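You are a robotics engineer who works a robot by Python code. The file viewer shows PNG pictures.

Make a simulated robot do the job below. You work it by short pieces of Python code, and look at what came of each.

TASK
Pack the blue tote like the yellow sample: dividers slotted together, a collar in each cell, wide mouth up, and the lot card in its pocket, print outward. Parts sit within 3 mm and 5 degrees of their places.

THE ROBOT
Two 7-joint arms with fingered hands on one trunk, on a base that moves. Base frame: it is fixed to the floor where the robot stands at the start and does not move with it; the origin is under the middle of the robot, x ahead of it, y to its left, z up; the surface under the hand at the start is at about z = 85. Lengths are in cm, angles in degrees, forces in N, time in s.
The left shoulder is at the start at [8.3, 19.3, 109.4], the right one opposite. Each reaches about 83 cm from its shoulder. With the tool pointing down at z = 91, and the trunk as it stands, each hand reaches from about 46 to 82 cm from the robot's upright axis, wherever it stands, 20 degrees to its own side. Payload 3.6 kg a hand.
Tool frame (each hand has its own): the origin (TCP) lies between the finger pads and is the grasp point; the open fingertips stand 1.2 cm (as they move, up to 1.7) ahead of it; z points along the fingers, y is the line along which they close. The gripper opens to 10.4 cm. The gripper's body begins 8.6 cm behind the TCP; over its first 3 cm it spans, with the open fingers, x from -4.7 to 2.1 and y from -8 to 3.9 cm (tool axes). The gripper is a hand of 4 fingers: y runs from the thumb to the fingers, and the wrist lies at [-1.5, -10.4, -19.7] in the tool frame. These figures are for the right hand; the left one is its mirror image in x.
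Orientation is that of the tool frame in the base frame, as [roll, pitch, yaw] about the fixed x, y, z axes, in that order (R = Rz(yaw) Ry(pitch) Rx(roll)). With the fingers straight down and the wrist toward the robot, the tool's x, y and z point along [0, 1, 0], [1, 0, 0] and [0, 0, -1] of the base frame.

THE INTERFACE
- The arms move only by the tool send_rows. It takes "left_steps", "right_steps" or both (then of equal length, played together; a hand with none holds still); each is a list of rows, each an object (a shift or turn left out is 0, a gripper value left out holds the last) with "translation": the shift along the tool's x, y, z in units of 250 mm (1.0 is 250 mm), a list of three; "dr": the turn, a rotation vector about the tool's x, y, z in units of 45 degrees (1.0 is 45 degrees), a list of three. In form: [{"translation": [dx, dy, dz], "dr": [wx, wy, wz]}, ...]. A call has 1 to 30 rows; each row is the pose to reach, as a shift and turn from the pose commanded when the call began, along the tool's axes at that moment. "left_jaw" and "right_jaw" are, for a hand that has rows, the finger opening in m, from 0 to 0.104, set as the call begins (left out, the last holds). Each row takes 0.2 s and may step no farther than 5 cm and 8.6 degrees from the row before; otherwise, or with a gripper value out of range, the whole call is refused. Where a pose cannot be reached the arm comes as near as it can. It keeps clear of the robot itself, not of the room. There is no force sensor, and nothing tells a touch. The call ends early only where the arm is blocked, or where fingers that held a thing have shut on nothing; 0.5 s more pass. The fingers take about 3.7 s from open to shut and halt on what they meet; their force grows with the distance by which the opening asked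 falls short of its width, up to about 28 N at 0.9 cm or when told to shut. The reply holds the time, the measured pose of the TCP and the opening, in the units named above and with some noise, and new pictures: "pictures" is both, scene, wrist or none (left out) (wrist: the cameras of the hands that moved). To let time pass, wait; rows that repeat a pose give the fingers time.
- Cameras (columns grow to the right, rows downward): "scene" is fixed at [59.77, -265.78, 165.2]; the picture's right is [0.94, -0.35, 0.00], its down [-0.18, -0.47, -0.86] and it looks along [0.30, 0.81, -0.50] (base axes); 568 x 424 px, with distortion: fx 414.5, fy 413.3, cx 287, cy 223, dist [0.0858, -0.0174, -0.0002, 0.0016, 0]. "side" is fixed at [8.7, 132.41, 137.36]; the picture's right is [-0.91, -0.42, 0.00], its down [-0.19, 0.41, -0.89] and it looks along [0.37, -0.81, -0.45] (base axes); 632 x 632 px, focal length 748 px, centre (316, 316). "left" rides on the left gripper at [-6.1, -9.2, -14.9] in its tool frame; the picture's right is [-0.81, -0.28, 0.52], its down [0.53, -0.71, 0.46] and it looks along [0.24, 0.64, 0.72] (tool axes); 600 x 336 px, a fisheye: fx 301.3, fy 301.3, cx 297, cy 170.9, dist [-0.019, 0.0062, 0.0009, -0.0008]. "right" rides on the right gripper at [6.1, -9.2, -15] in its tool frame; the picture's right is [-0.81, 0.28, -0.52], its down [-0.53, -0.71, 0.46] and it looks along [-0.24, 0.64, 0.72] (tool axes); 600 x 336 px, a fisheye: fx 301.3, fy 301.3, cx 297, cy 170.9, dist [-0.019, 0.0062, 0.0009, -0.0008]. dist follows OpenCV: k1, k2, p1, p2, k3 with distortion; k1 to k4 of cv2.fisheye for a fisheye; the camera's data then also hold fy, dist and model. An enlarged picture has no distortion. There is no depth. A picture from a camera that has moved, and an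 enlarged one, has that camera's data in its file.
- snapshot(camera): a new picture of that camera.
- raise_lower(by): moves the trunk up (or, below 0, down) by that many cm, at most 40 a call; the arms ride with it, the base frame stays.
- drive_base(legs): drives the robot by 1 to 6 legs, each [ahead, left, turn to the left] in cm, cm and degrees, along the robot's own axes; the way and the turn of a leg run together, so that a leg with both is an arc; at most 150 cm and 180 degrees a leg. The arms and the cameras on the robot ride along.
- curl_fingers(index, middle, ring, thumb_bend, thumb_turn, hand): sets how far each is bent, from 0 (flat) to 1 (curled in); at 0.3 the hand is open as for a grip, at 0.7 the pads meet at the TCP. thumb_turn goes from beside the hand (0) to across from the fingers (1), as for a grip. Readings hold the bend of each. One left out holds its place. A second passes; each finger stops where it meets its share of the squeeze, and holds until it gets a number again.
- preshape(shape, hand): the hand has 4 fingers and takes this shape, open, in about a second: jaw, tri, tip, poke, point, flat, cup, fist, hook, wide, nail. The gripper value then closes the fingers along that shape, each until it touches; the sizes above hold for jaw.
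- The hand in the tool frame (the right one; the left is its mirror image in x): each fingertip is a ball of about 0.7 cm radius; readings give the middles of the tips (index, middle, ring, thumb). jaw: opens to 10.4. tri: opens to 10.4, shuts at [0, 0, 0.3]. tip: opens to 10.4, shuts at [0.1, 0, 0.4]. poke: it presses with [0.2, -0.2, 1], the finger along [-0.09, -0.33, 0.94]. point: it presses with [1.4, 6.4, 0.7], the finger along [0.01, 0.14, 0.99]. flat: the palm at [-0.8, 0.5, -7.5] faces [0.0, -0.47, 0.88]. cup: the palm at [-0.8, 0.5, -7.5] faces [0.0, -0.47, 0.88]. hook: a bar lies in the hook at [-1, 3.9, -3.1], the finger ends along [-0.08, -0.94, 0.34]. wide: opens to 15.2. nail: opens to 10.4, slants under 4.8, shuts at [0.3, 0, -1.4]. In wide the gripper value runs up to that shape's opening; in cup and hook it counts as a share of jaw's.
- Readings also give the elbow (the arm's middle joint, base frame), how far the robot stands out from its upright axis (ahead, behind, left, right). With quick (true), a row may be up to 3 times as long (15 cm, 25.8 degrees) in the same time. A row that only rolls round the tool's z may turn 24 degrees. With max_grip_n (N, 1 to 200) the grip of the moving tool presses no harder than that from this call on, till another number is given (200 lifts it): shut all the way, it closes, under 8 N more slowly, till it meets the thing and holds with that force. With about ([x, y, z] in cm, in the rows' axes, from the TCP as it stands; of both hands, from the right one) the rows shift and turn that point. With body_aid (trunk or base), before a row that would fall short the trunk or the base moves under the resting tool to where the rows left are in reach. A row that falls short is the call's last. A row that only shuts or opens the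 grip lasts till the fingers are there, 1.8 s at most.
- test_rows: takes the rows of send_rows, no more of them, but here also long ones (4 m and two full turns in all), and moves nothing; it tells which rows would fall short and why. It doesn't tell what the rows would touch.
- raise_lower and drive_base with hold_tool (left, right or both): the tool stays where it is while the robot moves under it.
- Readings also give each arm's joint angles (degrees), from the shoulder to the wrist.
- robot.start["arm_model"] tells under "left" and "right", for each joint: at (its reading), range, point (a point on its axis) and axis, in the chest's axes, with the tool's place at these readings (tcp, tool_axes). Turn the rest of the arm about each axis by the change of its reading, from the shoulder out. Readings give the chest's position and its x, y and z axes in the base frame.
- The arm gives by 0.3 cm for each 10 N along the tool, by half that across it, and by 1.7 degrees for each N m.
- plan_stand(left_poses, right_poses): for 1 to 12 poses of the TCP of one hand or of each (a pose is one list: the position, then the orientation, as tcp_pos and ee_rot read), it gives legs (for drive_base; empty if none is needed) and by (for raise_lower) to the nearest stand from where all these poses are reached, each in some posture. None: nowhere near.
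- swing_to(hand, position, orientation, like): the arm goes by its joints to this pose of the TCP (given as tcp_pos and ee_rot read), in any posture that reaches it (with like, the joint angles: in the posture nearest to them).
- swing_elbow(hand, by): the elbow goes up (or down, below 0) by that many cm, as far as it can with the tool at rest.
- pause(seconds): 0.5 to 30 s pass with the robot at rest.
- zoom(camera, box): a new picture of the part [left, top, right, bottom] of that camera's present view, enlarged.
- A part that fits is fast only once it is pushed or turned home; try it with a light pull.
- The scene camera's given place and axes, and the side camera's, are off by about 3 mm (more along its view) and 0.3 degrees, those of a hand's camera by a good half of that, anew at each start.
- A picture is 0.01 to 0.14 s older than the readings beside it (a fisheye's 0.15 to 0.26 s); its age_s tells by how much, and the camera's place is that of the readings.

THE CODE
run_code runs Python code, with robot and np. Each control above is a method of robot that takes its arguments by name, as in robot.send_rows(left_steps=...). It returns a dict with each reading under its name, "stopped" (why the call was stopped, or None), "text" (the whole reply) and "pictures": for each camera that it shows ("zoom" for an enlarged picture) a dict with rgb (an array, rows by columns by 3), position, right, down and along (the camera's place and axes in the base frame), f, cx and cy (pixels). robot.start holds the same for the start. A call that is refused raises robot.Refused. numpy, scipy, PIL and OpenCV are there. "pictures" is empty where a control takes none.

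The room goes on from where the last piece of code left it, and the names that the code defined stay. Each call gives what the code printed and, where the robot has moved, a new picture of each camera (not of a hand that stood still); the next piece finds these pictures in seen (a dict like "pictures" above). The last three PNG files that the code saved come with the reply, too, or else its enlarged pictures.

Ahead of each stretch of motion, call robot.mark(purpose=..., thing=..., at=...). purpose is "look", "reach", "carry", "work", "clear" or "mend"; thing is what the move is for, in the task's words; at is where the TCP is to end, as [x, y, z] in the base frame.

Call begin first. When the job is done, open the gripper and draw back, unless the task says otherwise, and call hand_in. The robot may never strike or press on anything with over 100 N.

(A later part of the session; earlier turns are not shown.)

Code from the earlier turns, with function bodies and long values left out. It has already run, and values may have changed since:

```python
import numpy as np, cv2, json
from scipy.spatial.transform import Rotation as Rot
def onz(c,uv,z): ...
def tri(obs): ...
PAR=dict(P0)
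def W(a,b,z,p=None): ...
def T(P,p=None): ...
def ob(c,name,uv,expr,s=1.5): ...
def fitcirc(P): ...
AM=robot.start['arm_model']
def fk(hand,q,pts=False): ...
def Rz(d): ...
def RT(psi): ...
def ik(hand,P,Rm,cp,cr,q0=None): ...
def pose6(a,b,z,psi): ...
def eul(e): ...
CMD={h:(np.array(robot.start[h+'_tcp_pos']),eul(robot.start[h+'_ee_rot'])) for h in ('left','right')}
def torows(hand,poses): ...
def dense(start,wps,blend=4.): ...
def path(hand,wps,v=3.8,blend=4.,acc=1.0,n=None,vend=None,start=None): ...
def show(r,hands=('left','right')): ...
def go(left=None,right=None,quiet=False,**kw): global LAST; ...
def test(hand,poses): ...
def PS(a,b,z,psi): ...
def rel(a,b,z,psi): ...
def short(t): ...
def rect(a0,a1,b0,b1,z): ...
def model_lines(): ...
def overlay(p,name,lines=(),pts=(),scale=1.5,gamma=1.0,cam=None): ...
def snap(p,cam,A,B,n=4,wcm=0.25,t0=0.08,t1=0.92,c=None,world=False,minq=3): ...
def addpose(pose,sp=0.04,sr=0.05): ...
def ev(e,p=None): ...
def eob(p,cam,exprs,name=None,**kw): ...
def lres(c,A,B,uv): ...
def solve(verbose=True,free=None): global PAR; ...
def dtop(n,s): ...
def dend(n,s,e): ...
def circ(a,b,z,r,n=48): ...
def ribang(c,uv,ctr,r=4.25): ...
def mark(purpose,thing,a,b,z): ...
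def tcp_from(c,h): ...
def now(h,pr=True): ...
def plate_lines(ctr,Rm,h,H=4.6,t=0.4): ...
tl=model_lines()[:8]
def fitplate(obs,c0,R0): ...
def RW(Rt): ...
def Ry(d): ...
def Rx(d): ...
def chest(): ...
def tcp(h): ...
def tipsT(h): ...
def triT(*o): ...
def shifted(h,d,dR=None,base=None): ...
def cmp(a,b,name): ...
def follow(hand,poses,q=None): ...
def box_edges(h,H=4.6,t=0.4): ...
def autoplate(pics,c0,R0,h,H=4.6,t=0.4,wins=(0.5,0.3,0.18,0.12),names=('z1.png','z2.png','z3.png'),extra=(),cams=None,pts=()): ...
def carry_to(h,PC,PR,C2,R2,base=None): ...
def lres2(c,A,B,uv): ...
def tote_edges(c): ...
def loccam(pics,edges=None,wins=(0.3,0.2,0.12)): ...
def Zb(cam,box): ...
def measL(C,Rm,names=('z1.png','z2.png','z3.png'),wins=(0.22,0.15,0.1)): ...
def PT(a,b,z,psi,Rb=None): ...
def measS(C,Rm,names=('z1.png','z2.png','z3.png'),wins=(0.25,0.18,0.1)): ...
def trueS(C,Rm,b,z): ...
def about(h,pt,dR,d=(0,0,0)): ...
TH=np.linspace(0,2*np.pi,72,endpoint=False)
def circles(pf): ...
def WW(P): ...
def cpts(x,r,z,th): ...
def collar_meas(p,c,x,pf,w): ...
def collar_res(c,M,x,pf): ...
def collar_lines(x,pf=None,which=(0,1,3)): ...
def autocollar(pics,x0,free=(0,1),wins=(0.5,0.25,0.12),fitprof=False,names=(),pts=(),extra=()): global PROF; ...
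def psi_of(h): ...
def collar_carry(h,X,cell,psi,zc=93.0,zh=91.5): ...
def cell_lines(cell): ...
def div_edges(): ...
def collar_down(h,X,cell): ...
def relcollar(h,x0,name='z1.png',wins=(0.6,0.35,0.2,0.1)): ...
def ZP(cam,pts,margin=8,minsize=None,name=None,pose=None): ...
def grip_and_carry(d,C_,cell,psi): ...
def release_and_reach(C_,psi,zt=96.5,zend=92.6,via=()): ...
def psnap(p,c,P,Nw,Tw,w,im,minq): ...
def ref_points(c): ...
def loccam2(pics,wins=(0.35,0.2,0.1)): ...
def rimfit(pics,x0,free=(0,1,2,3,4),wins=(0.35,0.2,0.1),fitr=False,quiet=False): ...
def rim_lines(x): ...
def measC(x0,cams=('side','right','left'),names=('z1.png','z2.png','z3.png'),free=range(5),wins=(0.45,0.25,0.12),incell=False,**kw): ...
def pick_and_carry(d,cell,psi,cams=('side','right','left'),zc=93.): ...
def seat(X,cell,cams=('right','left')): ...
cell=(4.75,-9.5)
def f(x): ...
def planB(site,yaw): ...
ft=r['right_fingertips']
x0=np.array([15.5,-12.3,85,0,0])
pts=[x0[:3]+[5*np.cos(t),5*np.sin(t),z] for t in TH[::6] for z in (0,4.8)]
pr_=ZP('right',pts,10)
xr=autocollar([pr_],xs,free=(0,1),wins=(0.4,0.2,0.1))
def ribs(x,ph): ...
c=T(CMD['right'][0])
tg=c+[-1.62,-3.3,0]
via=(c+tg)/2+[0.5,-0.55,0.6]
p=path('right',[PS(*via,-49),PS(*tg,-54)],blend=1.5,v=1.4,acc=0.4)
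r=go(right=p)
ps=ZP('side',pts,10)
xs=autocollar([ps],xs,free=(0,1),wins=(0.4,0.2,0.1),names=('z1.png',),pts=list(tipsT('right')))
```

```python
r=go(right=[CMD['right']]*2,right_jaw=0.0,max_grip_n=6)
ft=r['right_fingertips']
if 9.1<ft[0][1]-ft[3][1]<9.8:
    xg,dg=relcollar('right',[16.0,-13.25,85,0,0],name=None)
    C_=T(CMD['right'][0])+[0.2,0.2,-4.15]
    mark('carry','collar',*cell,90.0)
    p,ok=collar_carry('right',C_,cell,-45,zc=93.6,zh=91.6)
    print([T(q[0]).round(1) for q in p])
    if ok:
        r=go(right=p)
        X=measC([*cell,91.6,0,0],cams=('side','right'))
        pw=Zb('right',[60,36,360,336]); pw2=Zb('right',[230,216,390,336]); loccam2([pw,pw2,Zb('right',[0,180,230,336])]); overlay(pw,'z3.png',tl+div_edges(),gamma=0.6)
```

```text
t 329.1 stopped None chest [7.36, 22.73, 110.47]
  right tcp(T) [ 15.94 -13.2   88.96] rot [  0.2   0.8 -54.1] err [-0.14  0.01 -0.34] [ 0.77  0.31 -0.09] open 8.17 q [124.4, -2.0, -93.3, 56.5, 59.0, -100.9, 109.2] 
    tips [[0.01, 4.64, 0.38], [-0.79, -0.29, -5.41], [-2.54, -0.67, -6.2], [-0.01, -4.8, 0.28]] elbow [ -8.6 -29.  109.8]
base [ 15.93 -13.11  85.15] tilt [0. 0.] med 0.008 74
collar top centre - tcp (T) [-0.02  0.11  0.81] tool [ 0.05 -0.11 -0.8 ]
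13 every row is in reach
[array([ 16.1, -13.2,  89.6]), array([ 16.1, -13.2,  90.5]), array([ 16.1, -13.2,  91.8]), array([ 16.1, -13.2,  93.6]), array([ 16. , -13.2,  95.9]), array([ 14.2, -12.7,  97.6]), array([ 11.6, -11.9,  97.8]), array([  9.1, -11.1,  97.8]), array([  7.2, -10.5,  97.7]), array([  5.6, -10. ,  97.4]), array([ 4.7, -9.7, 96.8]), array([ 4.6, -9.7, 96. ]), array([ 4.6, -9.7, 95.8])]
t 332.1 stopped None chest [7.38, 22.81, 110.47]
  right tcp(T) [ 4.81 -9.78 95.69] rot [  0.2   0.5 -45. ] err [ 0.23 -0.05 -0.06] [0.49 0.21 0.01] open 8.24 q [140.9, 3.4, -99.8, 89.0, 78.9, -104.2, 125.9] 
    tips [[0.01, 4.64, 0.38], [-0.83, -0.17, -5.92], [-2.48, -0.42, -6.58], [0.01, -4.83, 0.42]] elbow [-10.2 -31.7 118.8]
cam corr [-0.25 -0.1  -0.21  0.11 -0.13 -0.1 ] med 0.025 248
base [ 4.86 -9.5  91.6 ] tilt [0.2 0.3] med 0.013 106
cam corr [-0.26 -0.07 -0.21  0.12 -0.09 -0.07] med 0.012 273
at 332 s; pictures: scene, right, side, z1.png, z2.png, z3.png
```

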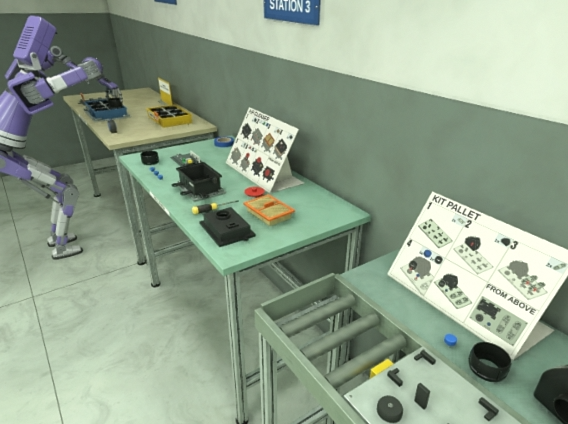

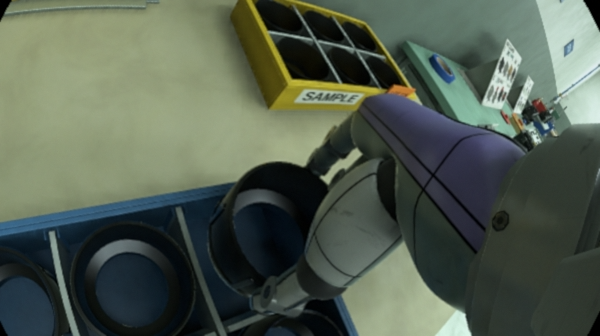

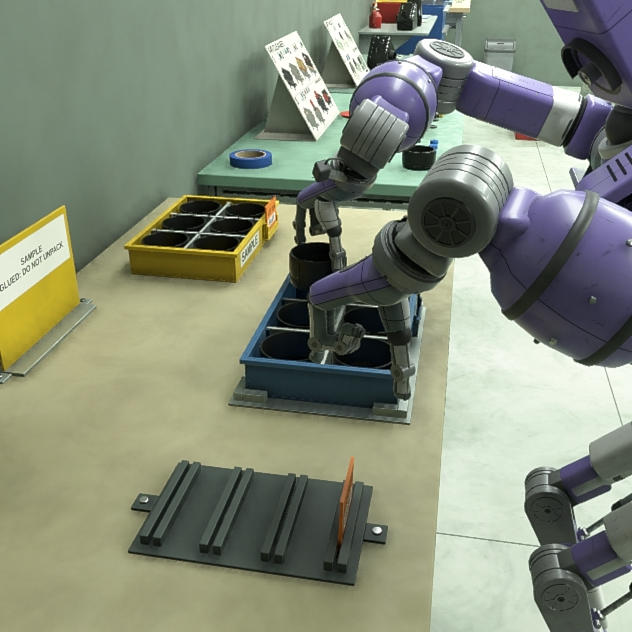

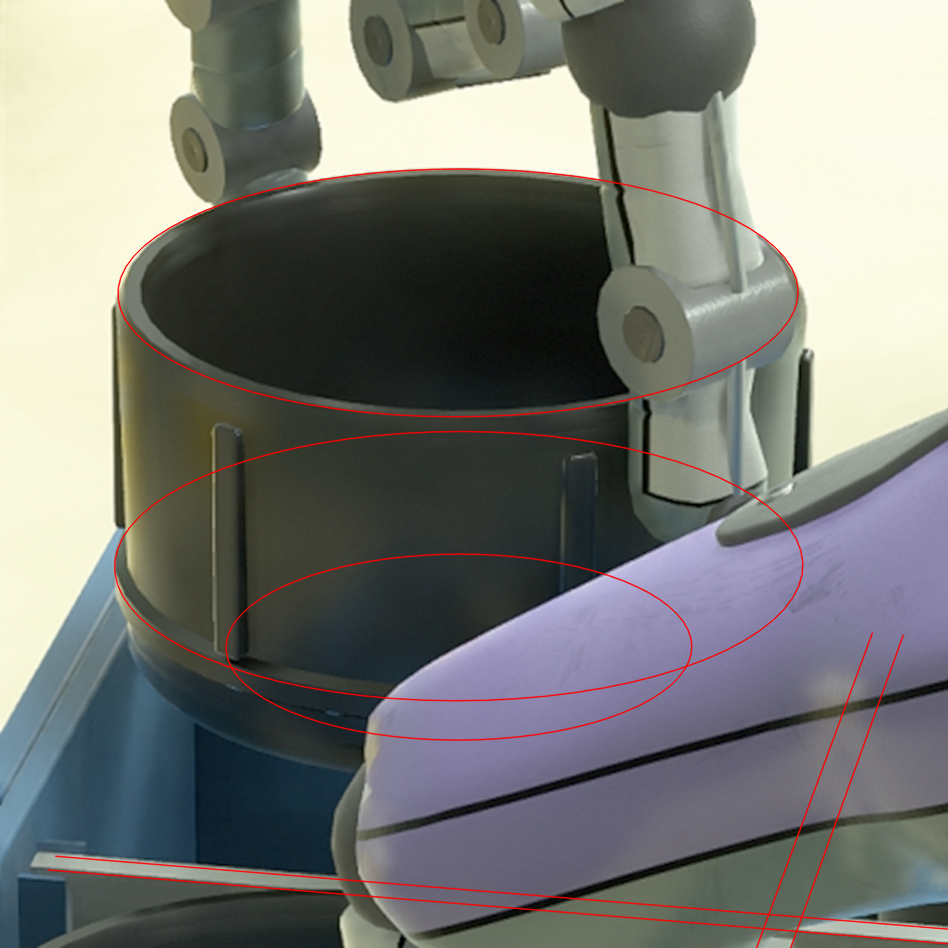

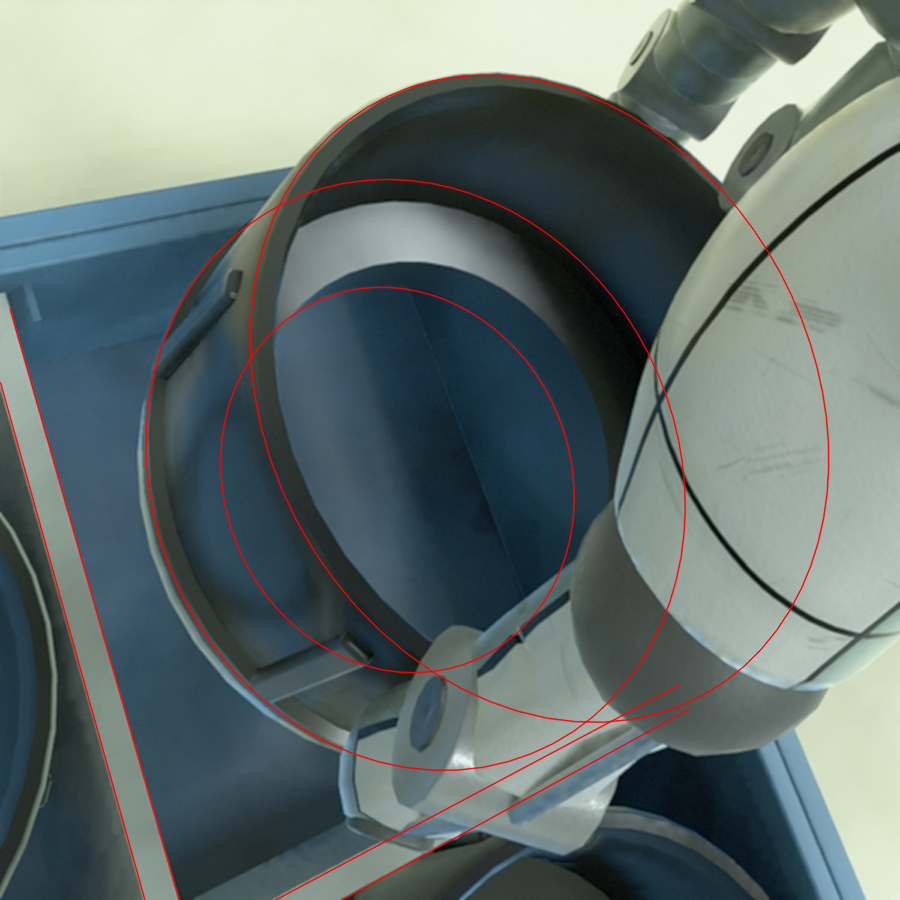

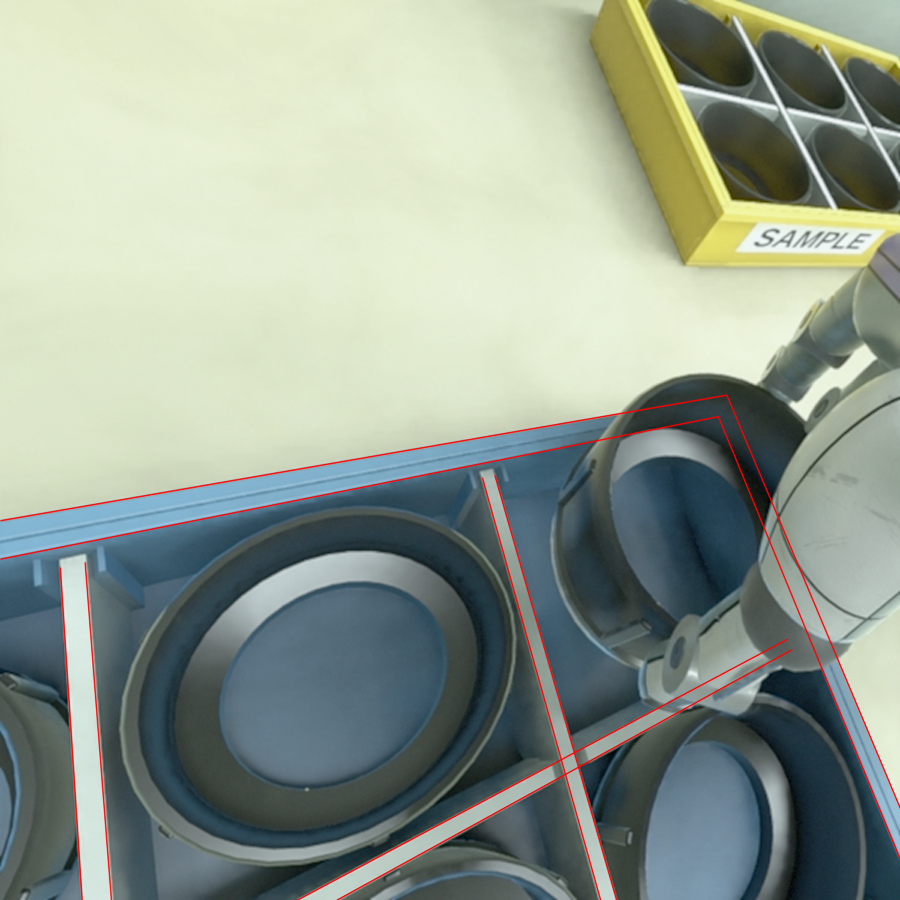

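```python
r=go(right=path('right',[shifted('right',[-0.08,0.06,-0.4]),shifted('right',[-0.08,0.06,-1.7])],blend=0.2,v=0.6,acc=0.25))
x0=np.array([*cell,89.9,0,0]); pts=[x0[:3]+[4.4*np.cos(t),4.4*np.sin(t),z] for t in TH[::6] for z in (0,4.8)]
ps=ZP('side',pts,10); pr_=ZP('right',pts,10)
pw=Zb('right',[60,36,360,336]); loccam2([pr_,pw,Zb('right',[230,216,390,336]),Zb('right',[0,180,230,336])],wins=(0.5,0.35,0.2,0.1)); overlay(pw,'z3.png',tl+div_edges(),gamma=0.6)
X=autocollar([ps,pr_],x0,free=range(5),names=('z1.png','z2.png'),extra=div_edges(),wins=(0.35,0.2,0.1))
```

```text
t 333.4 stopped None chest [7.38, 22.8, 110.47]
  right tcp(T) [ 4.61 -9.71 94.02] rot [  0.2   0.5 -45. ] err [ 0.11 -0.04 -0.03] [0.49 0.21 0.01] open 8.24 q [139.2, 3.2, -100.6, 89.7, 77.6, -103.5, 127.3] 
    tips [[0.01, 4.64, 0.38], [-0.83, -0.17, -5.92], [-2.48, -0.42, -6.58], [0.01, -4.83, 0.42]] elbow [ -9.8 -31.8 117.8]
cam corr [-0.32 -0.05 -0.23  0.04 -0.11  0.  ] med 0.013 287
base [ 4.69 -9.35 89.95] tilt [ 0.  -0.2] med 0.013 128
at 333 s; pictures: scene, right, side, z3.png, z1.png, z2.png
```

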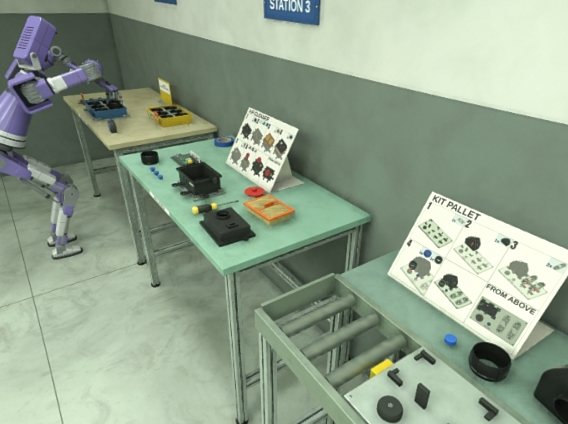

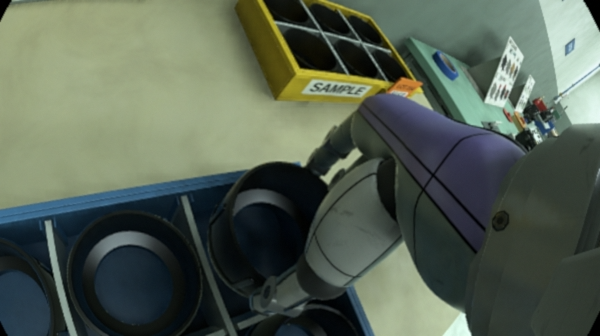

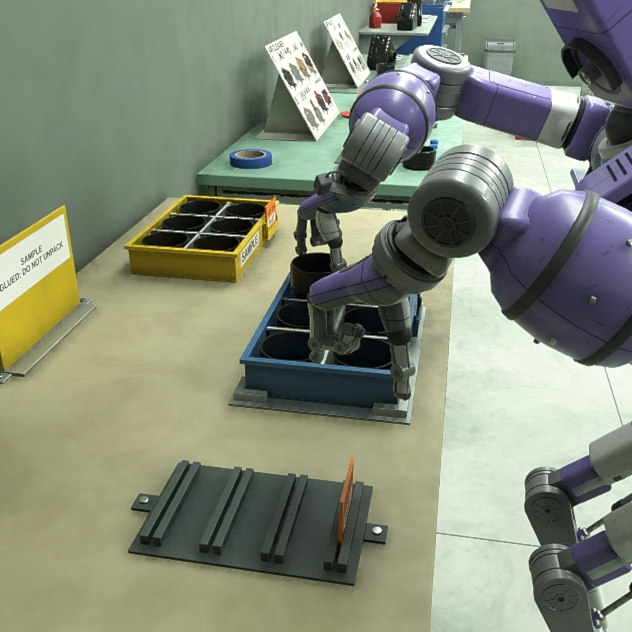

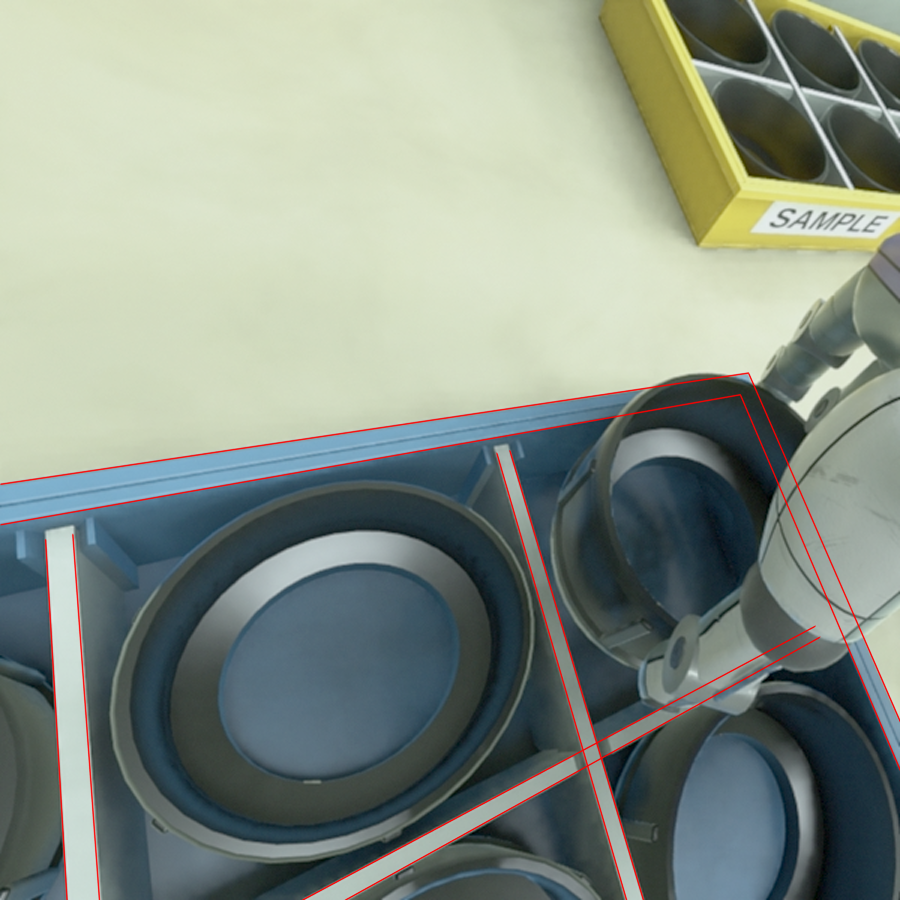

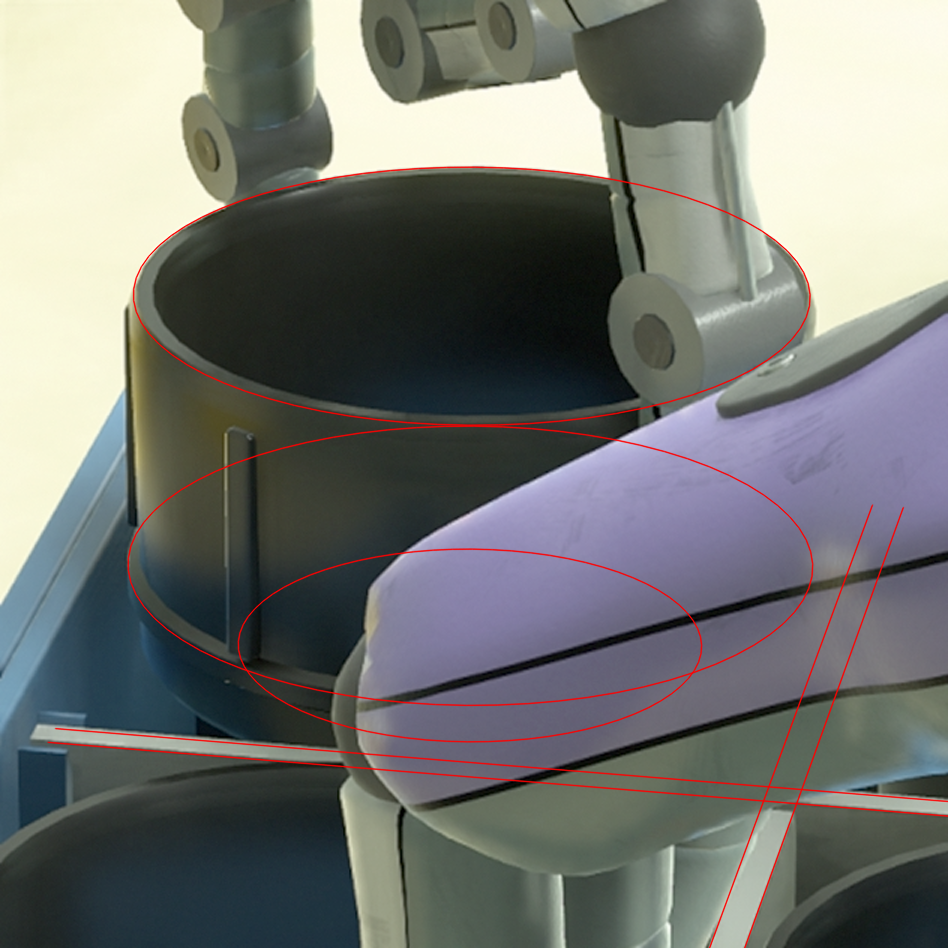

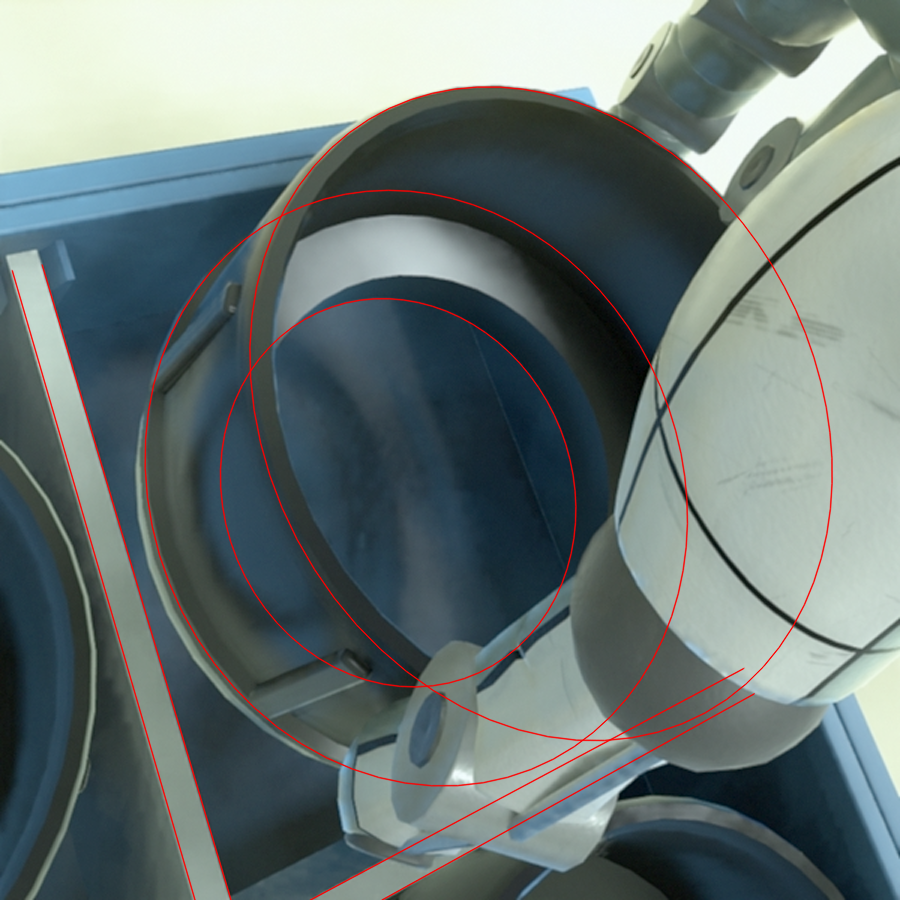

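```python
r=go(right=path('right',[shifted('right',[0.08,-0.06,-0.3]),shifted('right',[0.1,-0.1,-4.2])],blend=0.2,v=0.7,acc=0.25))
x0=np.array([*cell,85.83,0,0]); pts=[x0[:3]+[4.4*np.cos(t),4.4*np.sin(t),z] for t in TH[::6] for z in (0,4.8)]
ps=ZP('side',pts,10); pr_=ZP('right',pts,10)
pw=Zb('right',[60,36,360,336]); loccam2([pr_,pw,Zb('right',[260,200,420,336]),Zb('right',[0,150,230,336])],wins=(0.5,0.35,0.2,0.1)); overlay(pw,'z3.png',tl+div_edges(),gamma=0.6)
X=rimfit([ps,pr_],x0,free=range(5)); Xf=rimfit([ps,pr_],x0,free=(0,1))
for p,n in ((ps,'z1.png'),(pr_,'z2.png')): overlay(p,n,rim_lines(Xf)+div_edges(),gamma=0.7,scale=1)
```

```text
t 335.4 stopped None chest [7.39, 22.71, 110.6]
  right tcp(T) [ 4.53 -9.83 89.91] rot [  0.3   0.5 -45. ] err [-0.07 -0.06  0.06] [0.57 0.14 0.01] open 8.24 q [135.5, 2.7, -104.0, 90.3, 74.8, -100.4, 130.0] 
    tips [[0.01, 4.64, 0.38], [-0.83, -0.17, -5.92], [-2.48, -0.42, -6.58], [-0.06, -4.8, 0.24]] elbow [ -9.6 -31.6 115.5]
cam corr [-0.17 -0.07 -0.12 -0.06 -0.18 -0.02] med 0.011 269
rim: base [ 4.69 -9.41 85.87] top ctr [ 4.73 -9.43] tilt [0.2 0.5] r 3.93 med 0.006 69
rim: base [ 4.73 -9.46 85.83] top ctr [ 4.73 -9.46] tilt [0. 0.] r 3.93 med 0.01 66
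at 335 s; pictures: scene, right, side, z3.png, z1.png, z2.png
```

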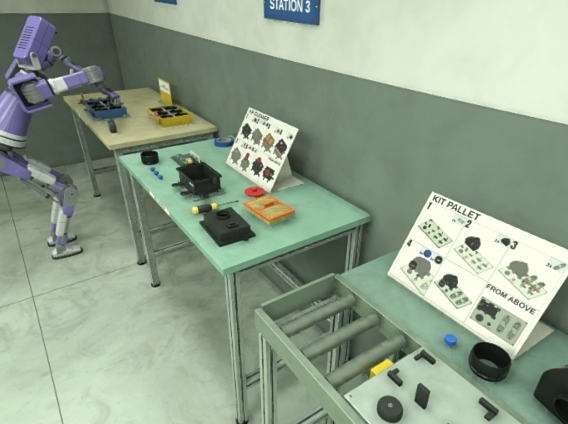

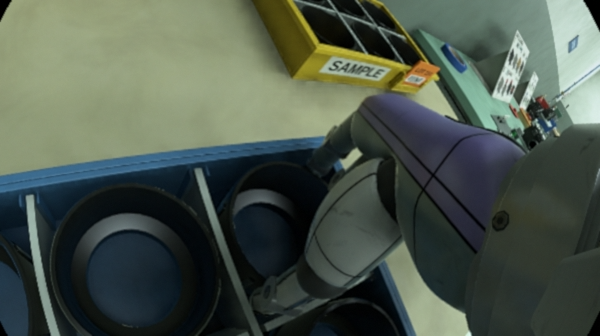

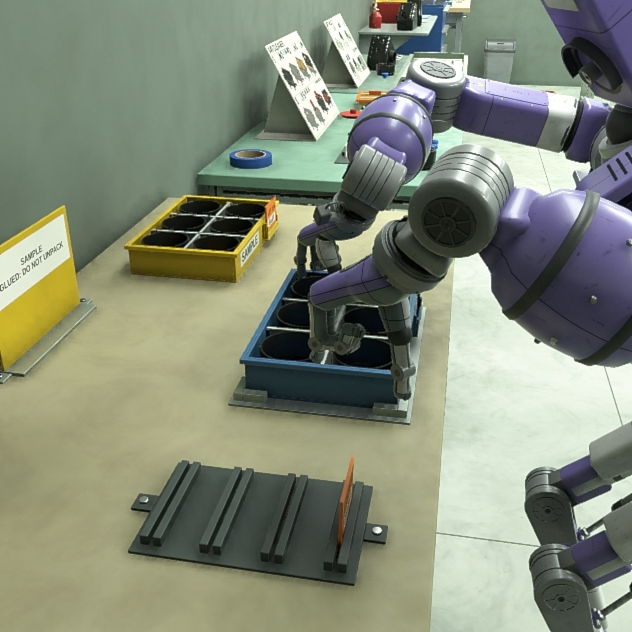

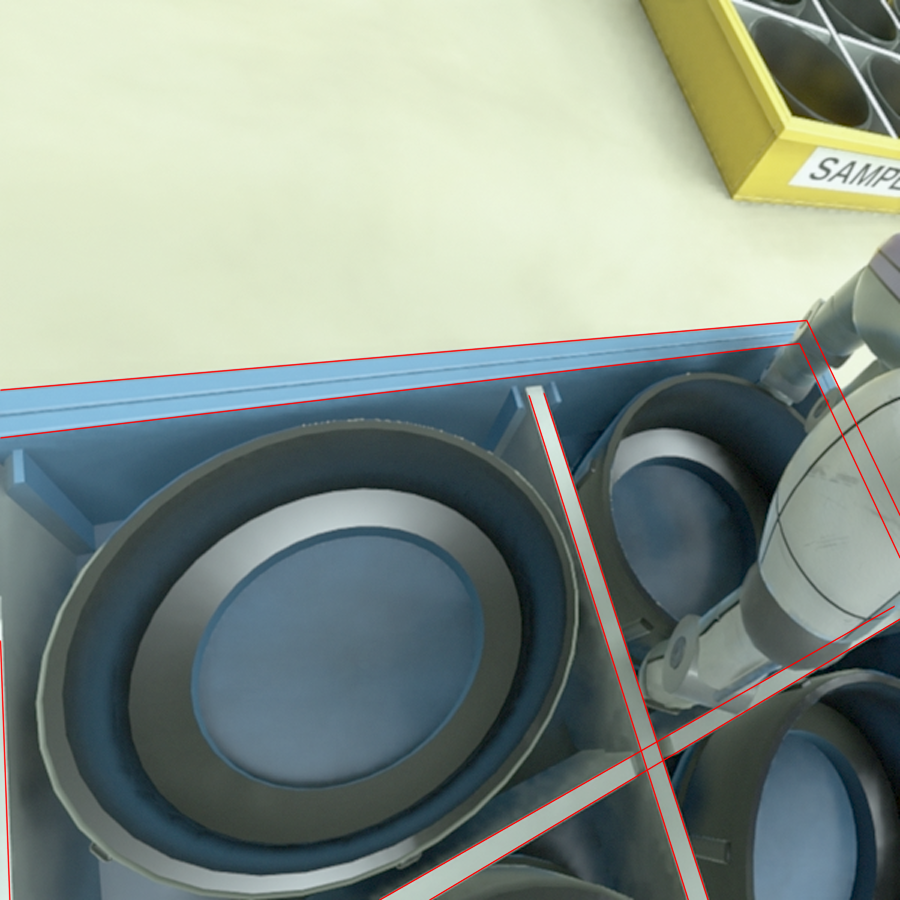

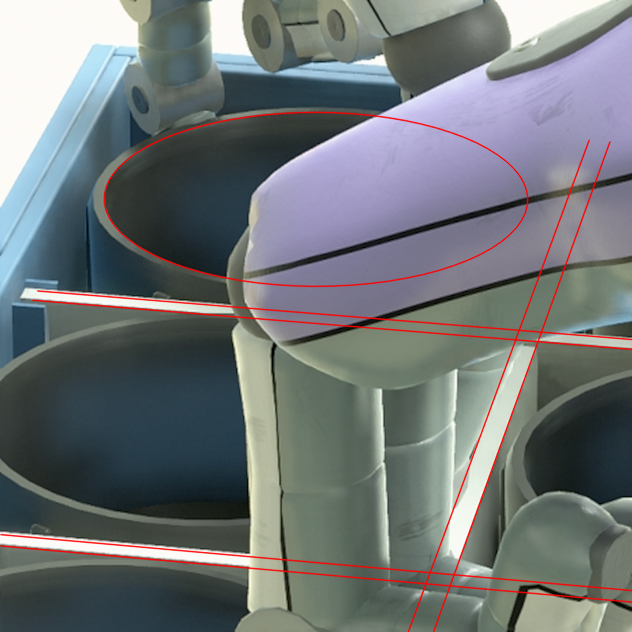

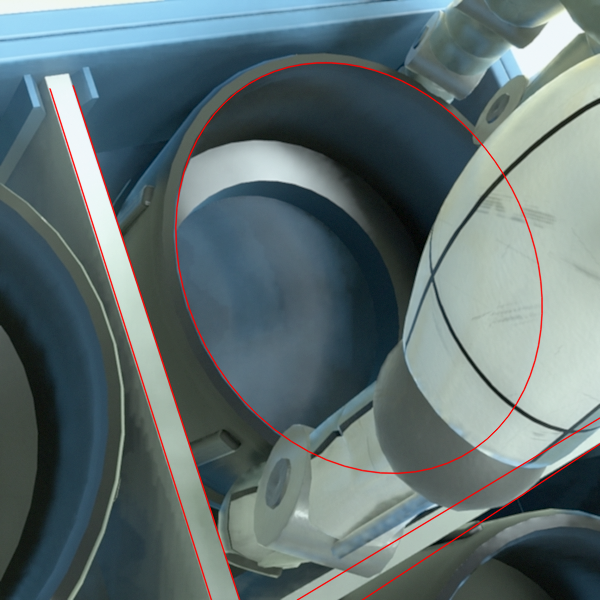

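```python
sc_r=Zb('right',[392,44,452,104]); overlay(sc_r,'z1.png')
sc_s=Zb('side',[225,180,325,280]); overlay(sc_s,'z2.png')
sc_r2=Zb('right',[250,0,460,210])
print(AM['left']['range'])
for h in ('left','right'):
    for nm,ps_ in (('card',[PT(-6.6,36,94,0),PT(-6.6,36,90.6,0)]),('pocket',[PT(-10.5,-7.5,97,0),PT(-10.5,-7.5,92,0)])):
        print(h,nm,short(test(h,ps_)))
seq=[PT(-6.6,36,94,0),PT(-6.6,36,90.6,0),PT(-6.6,36,97,0),PT(-8,25,98,0),PT(-9,15,98,0),PT(-10,5,98,0),PT(-10.5,-7.5,97,0),PT(-10.5,-7.5,92,0)]
print(short(test('left',seq)))
for o in follow('left',seq): print(o)
```

```text
[[-66.0, 170.0], [-23.0, 147.0], [-147.0, 147.0], [2.0, 144.0], [-164.0, 164.0], [-115.0, 115.0], [-172.0, 172.0]]
left card every row is in reach
left pocket left hand would fall short: row 1, 2 (row 1: joint 4 at its end (1 is at the shoulder); short by 18.6 cm and 15.0 degrees; the last pose is in reach with the trunk moved by 10.0 cm; with body_aid the robot looks for a place from w
right card right hand would fall short: row 1, 2 (row 1: the arm would meet the robot's body; short by 31.3 cm and 30.0 degrees; no clear posture reaches the last pose from here; it does with the base 0.0 cm ahead and 30.0 to the left; with 
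right pocket every row is in reach
left hand would fall short: row 5, 6, 7, 8 (row 5: joint 4 at its end (1 is at the shoulder); short by 2.2 cm and 0.0 degrees; the last pose is in reach with the trunk moved by 10.0 cm; with body_aid the robot looks for a place fr
(array([-11.,  68.,  65., 112.,  80., -72.,   3.]), array([-45.2,  36. , 102.1]), array([-18.4,  37.5, 113. ]), array([-14.8,  37.5, 108.8]), np.float64(0.02))
(array([-13.,  66.,  61., 113.,  78., -67.,   2.]), array([-46.1,  35.6, 101.2]), array([-18.4,  37.5, 109.6]), array([-14.8,  37.5, 105.4]), np.float64(0.0))
(array([-10.,  70.,  69., 111.,  82., -77.,   3.]), array([-44.2,  36.3, 102.9]), array([-18.4,  37.5, 115.9]), array([-14.8,  37.5, 111.8]), np.float64(0.0))
(array([-10.,  72.,  68., 132.,  78., -80.,  26.]), array([-43.5,  36.6, 103.7]), array([-19.8,  26.5, 117. ]), array([-16.2,  26.5, 112.8]), np.float64(0.02))
(array([-11.,  85.,  66., 144.,  76., -80.,  51.]), array([-38.7,  37.3, 108.8]), array([-19.8,  17.1, 117.4]), array([-16.3,  17. , 113.2]), np.float64(0.8))
(array([-14., 113.,  68., 144.,  81., -79.,  77.]), array([-28.2,  33.6, 118.6]), array([-17.6,   6.7, 119. ]), array([-14.5,   6.6, 114.5]), np.float64(3.12))
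(array([-22., 147.,  77., 144.,  77., -85., 112.]), array([-16.7,  20.4, 124.9]), array([-20.8,  -7. , 116.7]), array([-17.4,  -6.9, 112.4]), np.float64(1.33))
(array([-44., 147.,  85., 144.,  63., -98., 111.]), array([-12.6,  20.3, 115.3]), array([-19.9,  -7.5, 111.8]), array([-16.5,  -7.3, 107.5]), np.float64(2.01))
at 335 s; pictures: scene, side, z1.png, z2.png
```

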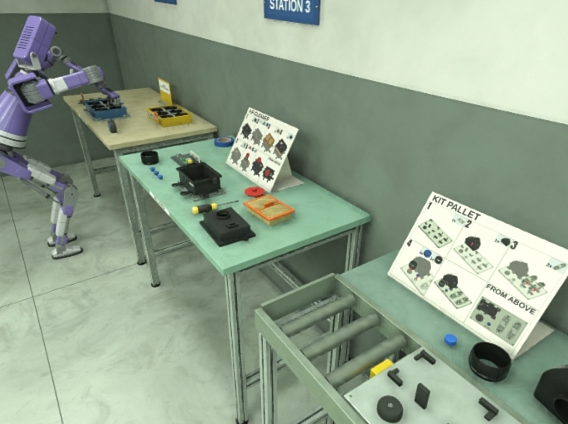

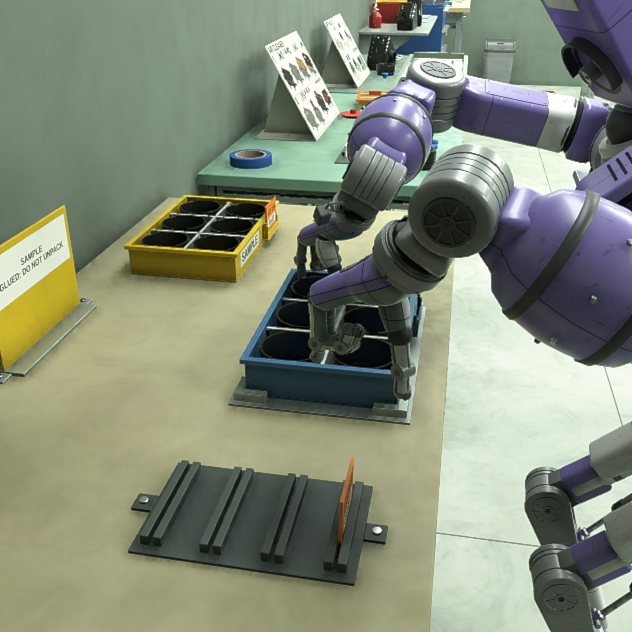

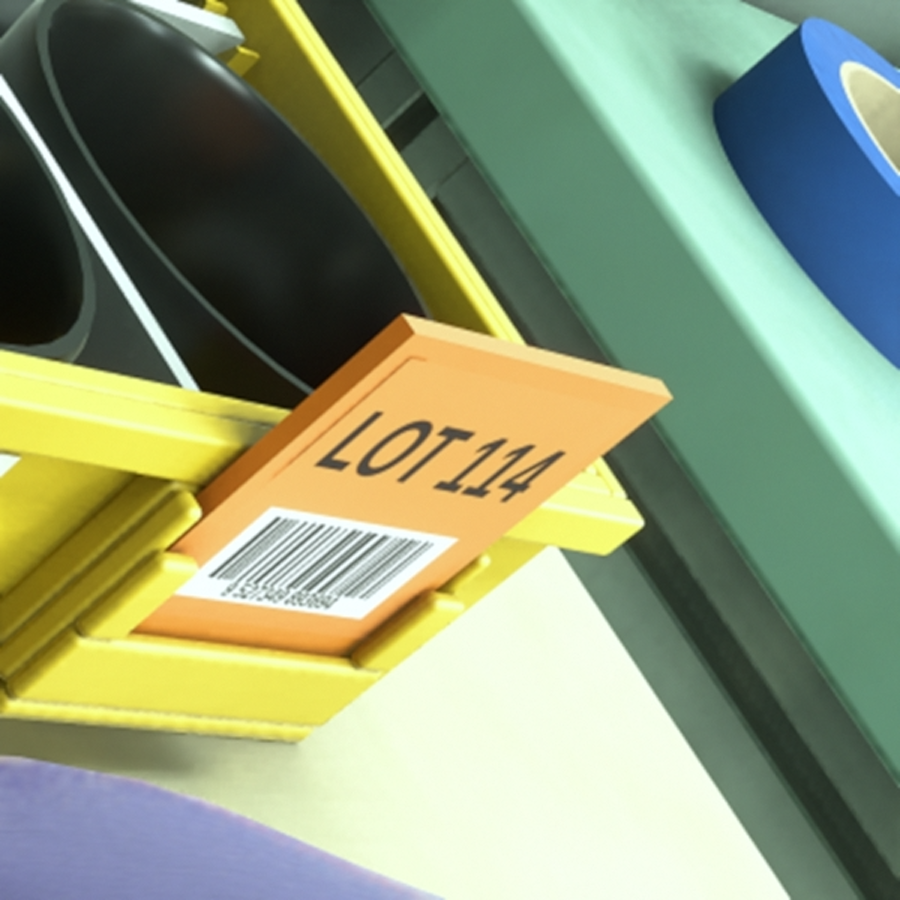

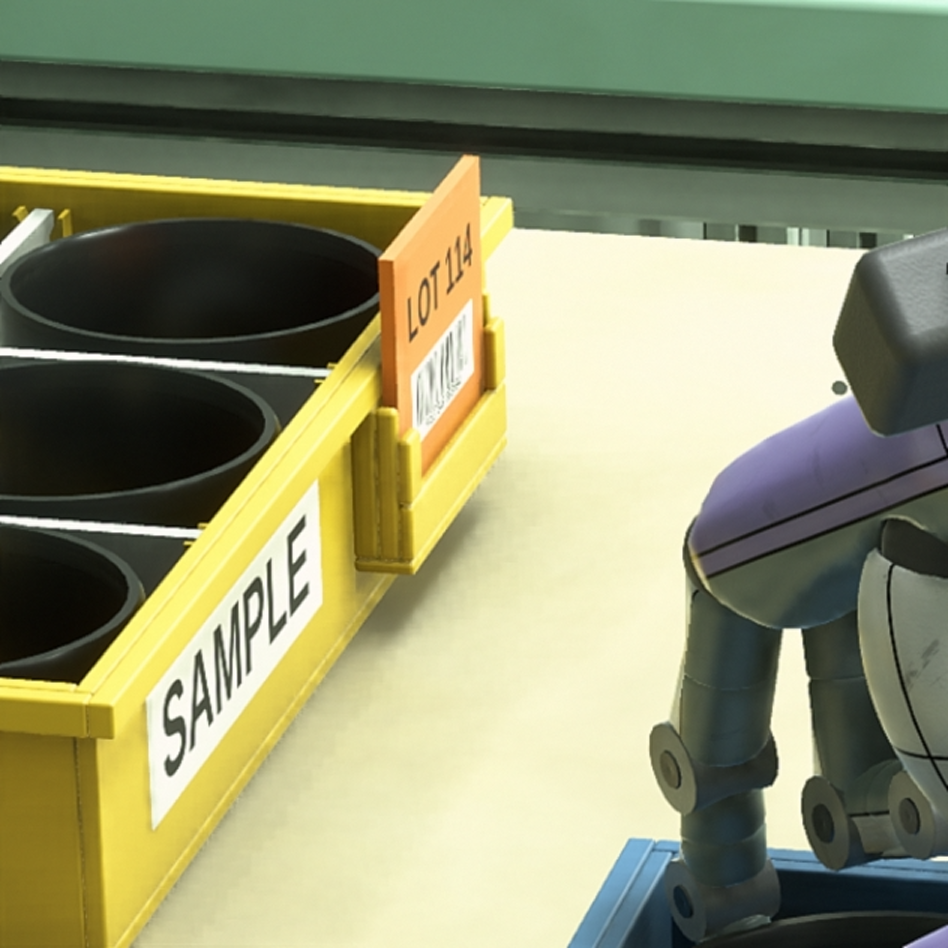

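```python
sc_r['pose']=pw['pose']
for nm,u,v in (('+b back',(402,313),(379,260)),('+b front',(416,335),(392,260)),('-b back',(663,380),(466,155)),('-b front',(673,398),(478,157)),('rim corner',(645,522),(513,198)),('rim corner low',(606,554),(513,228)),('pocket bottom -b front',(302,741),(506,445)),('post+b',(180,490),(388,410))):
    print(nm,triT((sc_r,u),(sc_s,v)))
print(robot.test_rows(left_steps=torows('left',seq))['text'][-900:])
def plist(poses): return [list(map(float,np.r_[P,Rot.from_matrix(Rm).as_euler('xyz',degrees=True)].round(2))) for P,Rm in poses]
r_=robot.plan_stand(left_poses=plist([seq[1],seq[2],seq[-2],seq[-1]])); print(r_['text'][-400:])
r_=robot.plan_stand(right_poses=plist([seq[1],seq[2],seq[-2],seq[-1]])); print(r_['text'][-400:])
cp,cr=chest(); print(T(cp),cr)
print(robot.start['text'][:1500])
```

```text
+b back (array([ 20.34, -37.96,  93.04]), array([0.06, 0.06]))
+b front (array([ 20.18, -38.34,  92.92]), array([0.07, 0.07]))
-b back (array([ 20.3 , -44.96,  93.04]), array([0.08, 0.08]))
-b front (array([ 20.09, -45.13,  92.96]), array([0.07, 0.07]))
rim corner (array([ 20.27, -48.83,  90.88]), array([0.1, 0.1]))
rim corner low (array([ 20.29, -48.91,  90.21]), array([0.08, 0.08]))
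pocket bottom -b front (array([ 19.57, -45.03,  86.75]), array([0.06, 0.06]))
post+b (array([ 19.79, -36.28,  90.53]), array([0.06, 0.06]))
left hand would fall short: row 5, 6, 7, 8 (row 5: joint 4 at its end (1 is at the shoulder); short by 2.2 cm and 0.0 degrees; the last pose is in reach with the trunk moved by 10.0 cm; with body_aid the robot looks for a place from which the rows are in reach)
left fingertips at the last pose, as now bent (base frame): [[41.6, 36.9, 92.1], [35.6, 36.4, 96.8], [34.8, 37.8, 97.7], [31.4, 34.4, 91.4]]
legs: [[0.0, 7.5, 0.0]]
by: 0.0
legs: [[-7.5, 30.0, 0.0]]
by: 0.0
[-41.684 -13.25  110.6  ] [[ 0.817 -0.231  0.529]
 [ 0.194  0.973  0.126]
 [-0.543  0.     0.839]]
time: 0.0
left_tcp_pos: [36.54, 38.1, 116.94]
left_ee_rot: [-180.0, 0.1, 90.0]
left_opening: 10.35
left_shape: jaw
left_bend: [0.3, 0.3, 0.3, 0.3, 0.97]
left_fingertips: [[-0.6, 5.85, 0.27], [1.08, 5.92, 0.36], [2.82, 6.0, 0.03], [0.03, -5.87, 0.19]]
left_joint angles: [39.6, 96.4, 47.4, 112.0, 101.7, -103.4, 27.4]
left_elbow: [9.38, 49.77, 115.34]
right_tcp_pos: [41.66, 4.88, 111.15]
right_ee_rot: [180.0, 0.0, 90.1]
right_opening: 10.38
right_shape: jaw
right_bend: [0.3, 0.3, 0.3, 0.3, 0.97]
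right_fingertips: [[0.5, 5.82, 0.33], [-1.07, 5.84, 0.41], [-2.81, 5.93, -0.01], [0.07, -5.91, 0.2]]
right_joint angles: [141.8, 11.7, -65.4, 111.2, 79.7, -115.2, 93.3]
right_elbow: [37.46, -23.32, 120.49]
trunk travel left (down, up): [-32.5, 21.1]
robot x, y, heading: [-0.1, -0.11, -0.2]
stands out: [49.3, 27.9, 56.6, 29.6]
chest position: [6.54, -0.03, 110.51]
chest axes: [[0.8388, 0.0, -0.5444], [0.0, 1.0, 0.0], [0.5444, 0.0, 0.8388]]
at 335 s; pictures: scene, side
```

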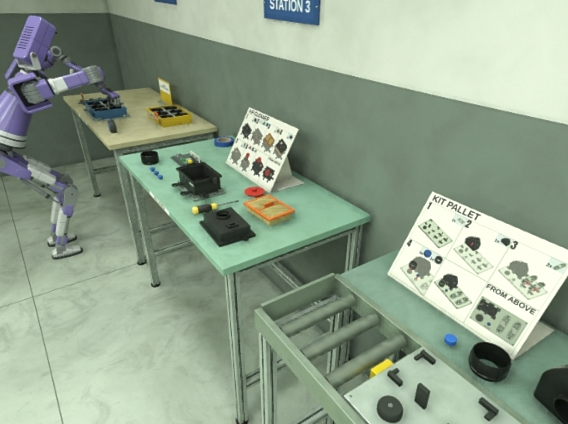

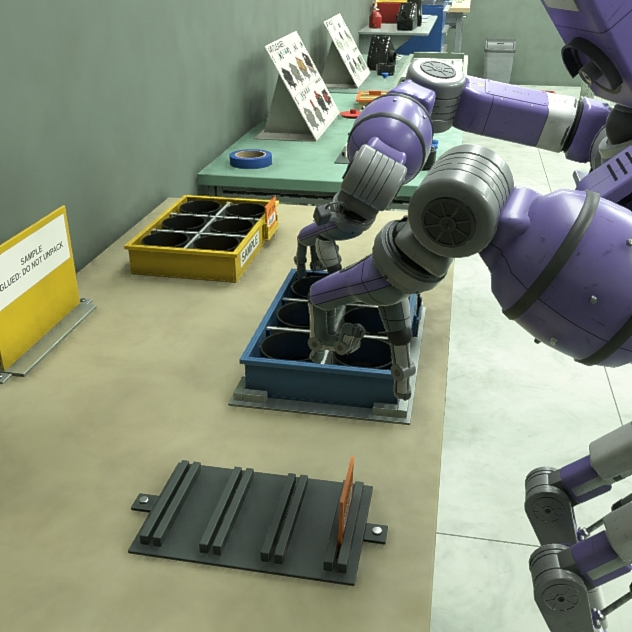

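```python
def follow2(hand,poses,da,db,q=None):
    sh=Rz(PAR['th'])@np.array([da,db,0.]); o=follow(hand,[(P-sh,Rm) for P,Rm in poses],q)
    return [(q_,e+[da,db,0],w+[da,db,0],r_) for q_,e,w,_,r_ in o]
seq=[CMD['left'],PT(-6.6,36,94,0),PT(-6.6,36,90.8,0),PT(-6.6,36,97,0),PT(-8,25,98,0),PT(-9,15,98,0),PT(-10,5,98,0),PT(-10.3,-2,98,0),PT(-10.5,-7.7,97,0),PT(-10.5,-7.7,92.3,0)]
for da,db in ((-8,0),(-11,0),(-11,-6)):
    print(da,db)
    for o in follow2('left',seq,da,db)[2::1]: print(o)
print(follow2('right',[PS(4.5,-10,97,-45),PS(3,-18,97,0),PS(-0.9,-24.9,97,54)],-11,0))
```

```text
-8 0
(array([-21.,  84.,  58., 100.,  83., -53.,   7.]), array([-47.3,  37.3, 107.8]), array([-18.4,  37.5, 109.8]), np.float64(0.0))
(array([-16.,  86.,  64.,  99.,  85., -64.,   6.]), array([-46.5,  37.3, 108.8]), array([-18.4,  37.5, 115.9]), np.float64(0.0))
(array([-16.,  88.,  64., 119.,  77., -68.,  30.]), array([-45.6,  37.3, 109.6]), array([-19.8,  26.5, 117. ]), np.float64(0.02))
(array([-17.,  98.,  64., 132.,  71., -70.,  54.]), array([-41.4,  36.5, 113. ]), array([-20.8,  16.5, 117. ]), np.float64(0.02))
(array([-20., 116.,  67., 138.,  68., -74.,  78.]), array([-34. ,  32.7, 118.2]), array([-21.8,   6.5, 117. ]), np.float64(0.02))
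(array([-23., 131.,  70., 137.,  68., -77.,  92.]), array([-28.4,  27.4, 121.5]), array([-22.1,  -0.5, 116.9]), np.float64(0.01))
(array([-26., 144.,  72., 134.,  68., -79., 102.]), array([-24.3,  21.8, 122.8]), array([-22.3,  -6.2, 115.9]), np.float64(0.01))
(array([-31., 145.,  68., 135.,  59., -79., 107.]), array([-22.7,  21.3, 120.3]), array([-22.3,  -6.2, 111.3]), np.float64(0.01))
-11 0
(array([-26.,  91.,  59.,  94.,  86., -49.,   7.]), array([-47.3,  37.1, 109.7]), array([-18.4,  37.5, 109.8]), np.float64(0.0))
(array([-20.,  92.,  64.,  93.,  88., -59.,   6.]), array([-46.9,  37.1, 110.7]), array([-18.4,  37.5, 115.9]), np.float64(0.0))
(array([-19.,  94.,  65., 113.,  78., -64.,  30.]), array([-46.2,  36.9, 111.4]), array([-19.8,  26.5, 117. ]), np.float64(0.02))
(array([-21., 103.,  65., 126.,  71., -67.,  53.]), array([-42.2,  35.8, 114.2]), array([-20.8,  16.5, 117. ]), np.float64(0.02))
(array([-23., 119.,  68., 132.,  68., -72.,  75.]), array([-35.6,  31.9, 118.3]), array([-21.8,   6.5, 117. ]), np.float64(0.02))
(array([-25., 133.,  70., 131.,  68., -75.,  88.]), array([-30.5,  26.9, 121. ]), array([-22.1,  -0.5, 116.9]), np.float64(0.01))
(array([-28., 144.,  72., 128.,  67., -77.,  97.]), array([-26.8,  21.7, 122. ]), array([-22.3,  -6.2, 115.9]), np.float64(0.01))
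(array([-33., 145.,  68., 129.,  58., -76., 102.]), array([-25.5,  21.3, 119.6]), array([-22.3,  -6.2, 111.3]), np.float64(0.01))
-11 -6
(array([-28.,  92.,  60.,  80.,  97., -49., -10.]), array([-46.6,  31. , 110.1]), array([-18.4,  37.5, 109.8]), np.float64(0.0))
(array([-22.,  94.,  65.,  79.,  96., -59.,  -9.]), array([-46.2,  30.9, 111.1]), array([-18.4,  37.5, 115.9]), np.float64(0.0))
(array([-20.,  90.,  67., 104.,  82., -63.,  17.]), array([-47.6,  31.1, 110.3]), array([-19.8,  26.5, 117. ]), np.float64(0.03))
(array([-21.,  95.,  66., 120.,  74., -66.,  39.]), array([-45.5,  30.8, 111.9]), array([-20.8,  16.5, 117. ]), np.float64(0.02))
(array([-23., 108.,  67., 130.,  69., -70.,  62.]), array([-40.1,  28.9, 115.4]), array([-21.8,   6.5, 117. ]), np.float64(0.02))
(array([-24., 120.,  69., 132.,  67., -73.,  77.]), array([-34.9,  25.4, 118.4]), array([-22.1,  -0.5, 117. ]), np.float64(0.01))
(array([-27., 132.,  71., 132.,  65., -75.,  88.]), array([-30.4,  21.3, 120.1]), array([-22.3,  -6.2, 116. ]), np.float64(0.01))
(array([-33., 132.,  67., 133.,  56., -74.,  93.]), array([-29.3,  21.1, 117.8]), array([-22.3,  -6.2, 111.3]), np.float64(0.01))
[(array([ 138.,   -6., -103.,   56.,   75.,  -96.,  103.]), array([-21.3, -26.9, 117.1]), array([ -4. ,  -3.7, 116.7]), np.float64(0.04)), (array([ 140.,   26., -100.,   91.,   71.,  -72.,   70.]), array([-23. , -43.8, 117.5]), array([ -7.4, -19.5, 116.7]), np.float64(0.02)), (array([127.,  45., -83.,  92.,  98., -63.,  -8.]), array([-27.4, -52.8, 111.6]), array([ -5.9, -34.2, 116.7]), np.float64(0.05))]
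at 335 s; pictures: none, as the robot has not moved
```

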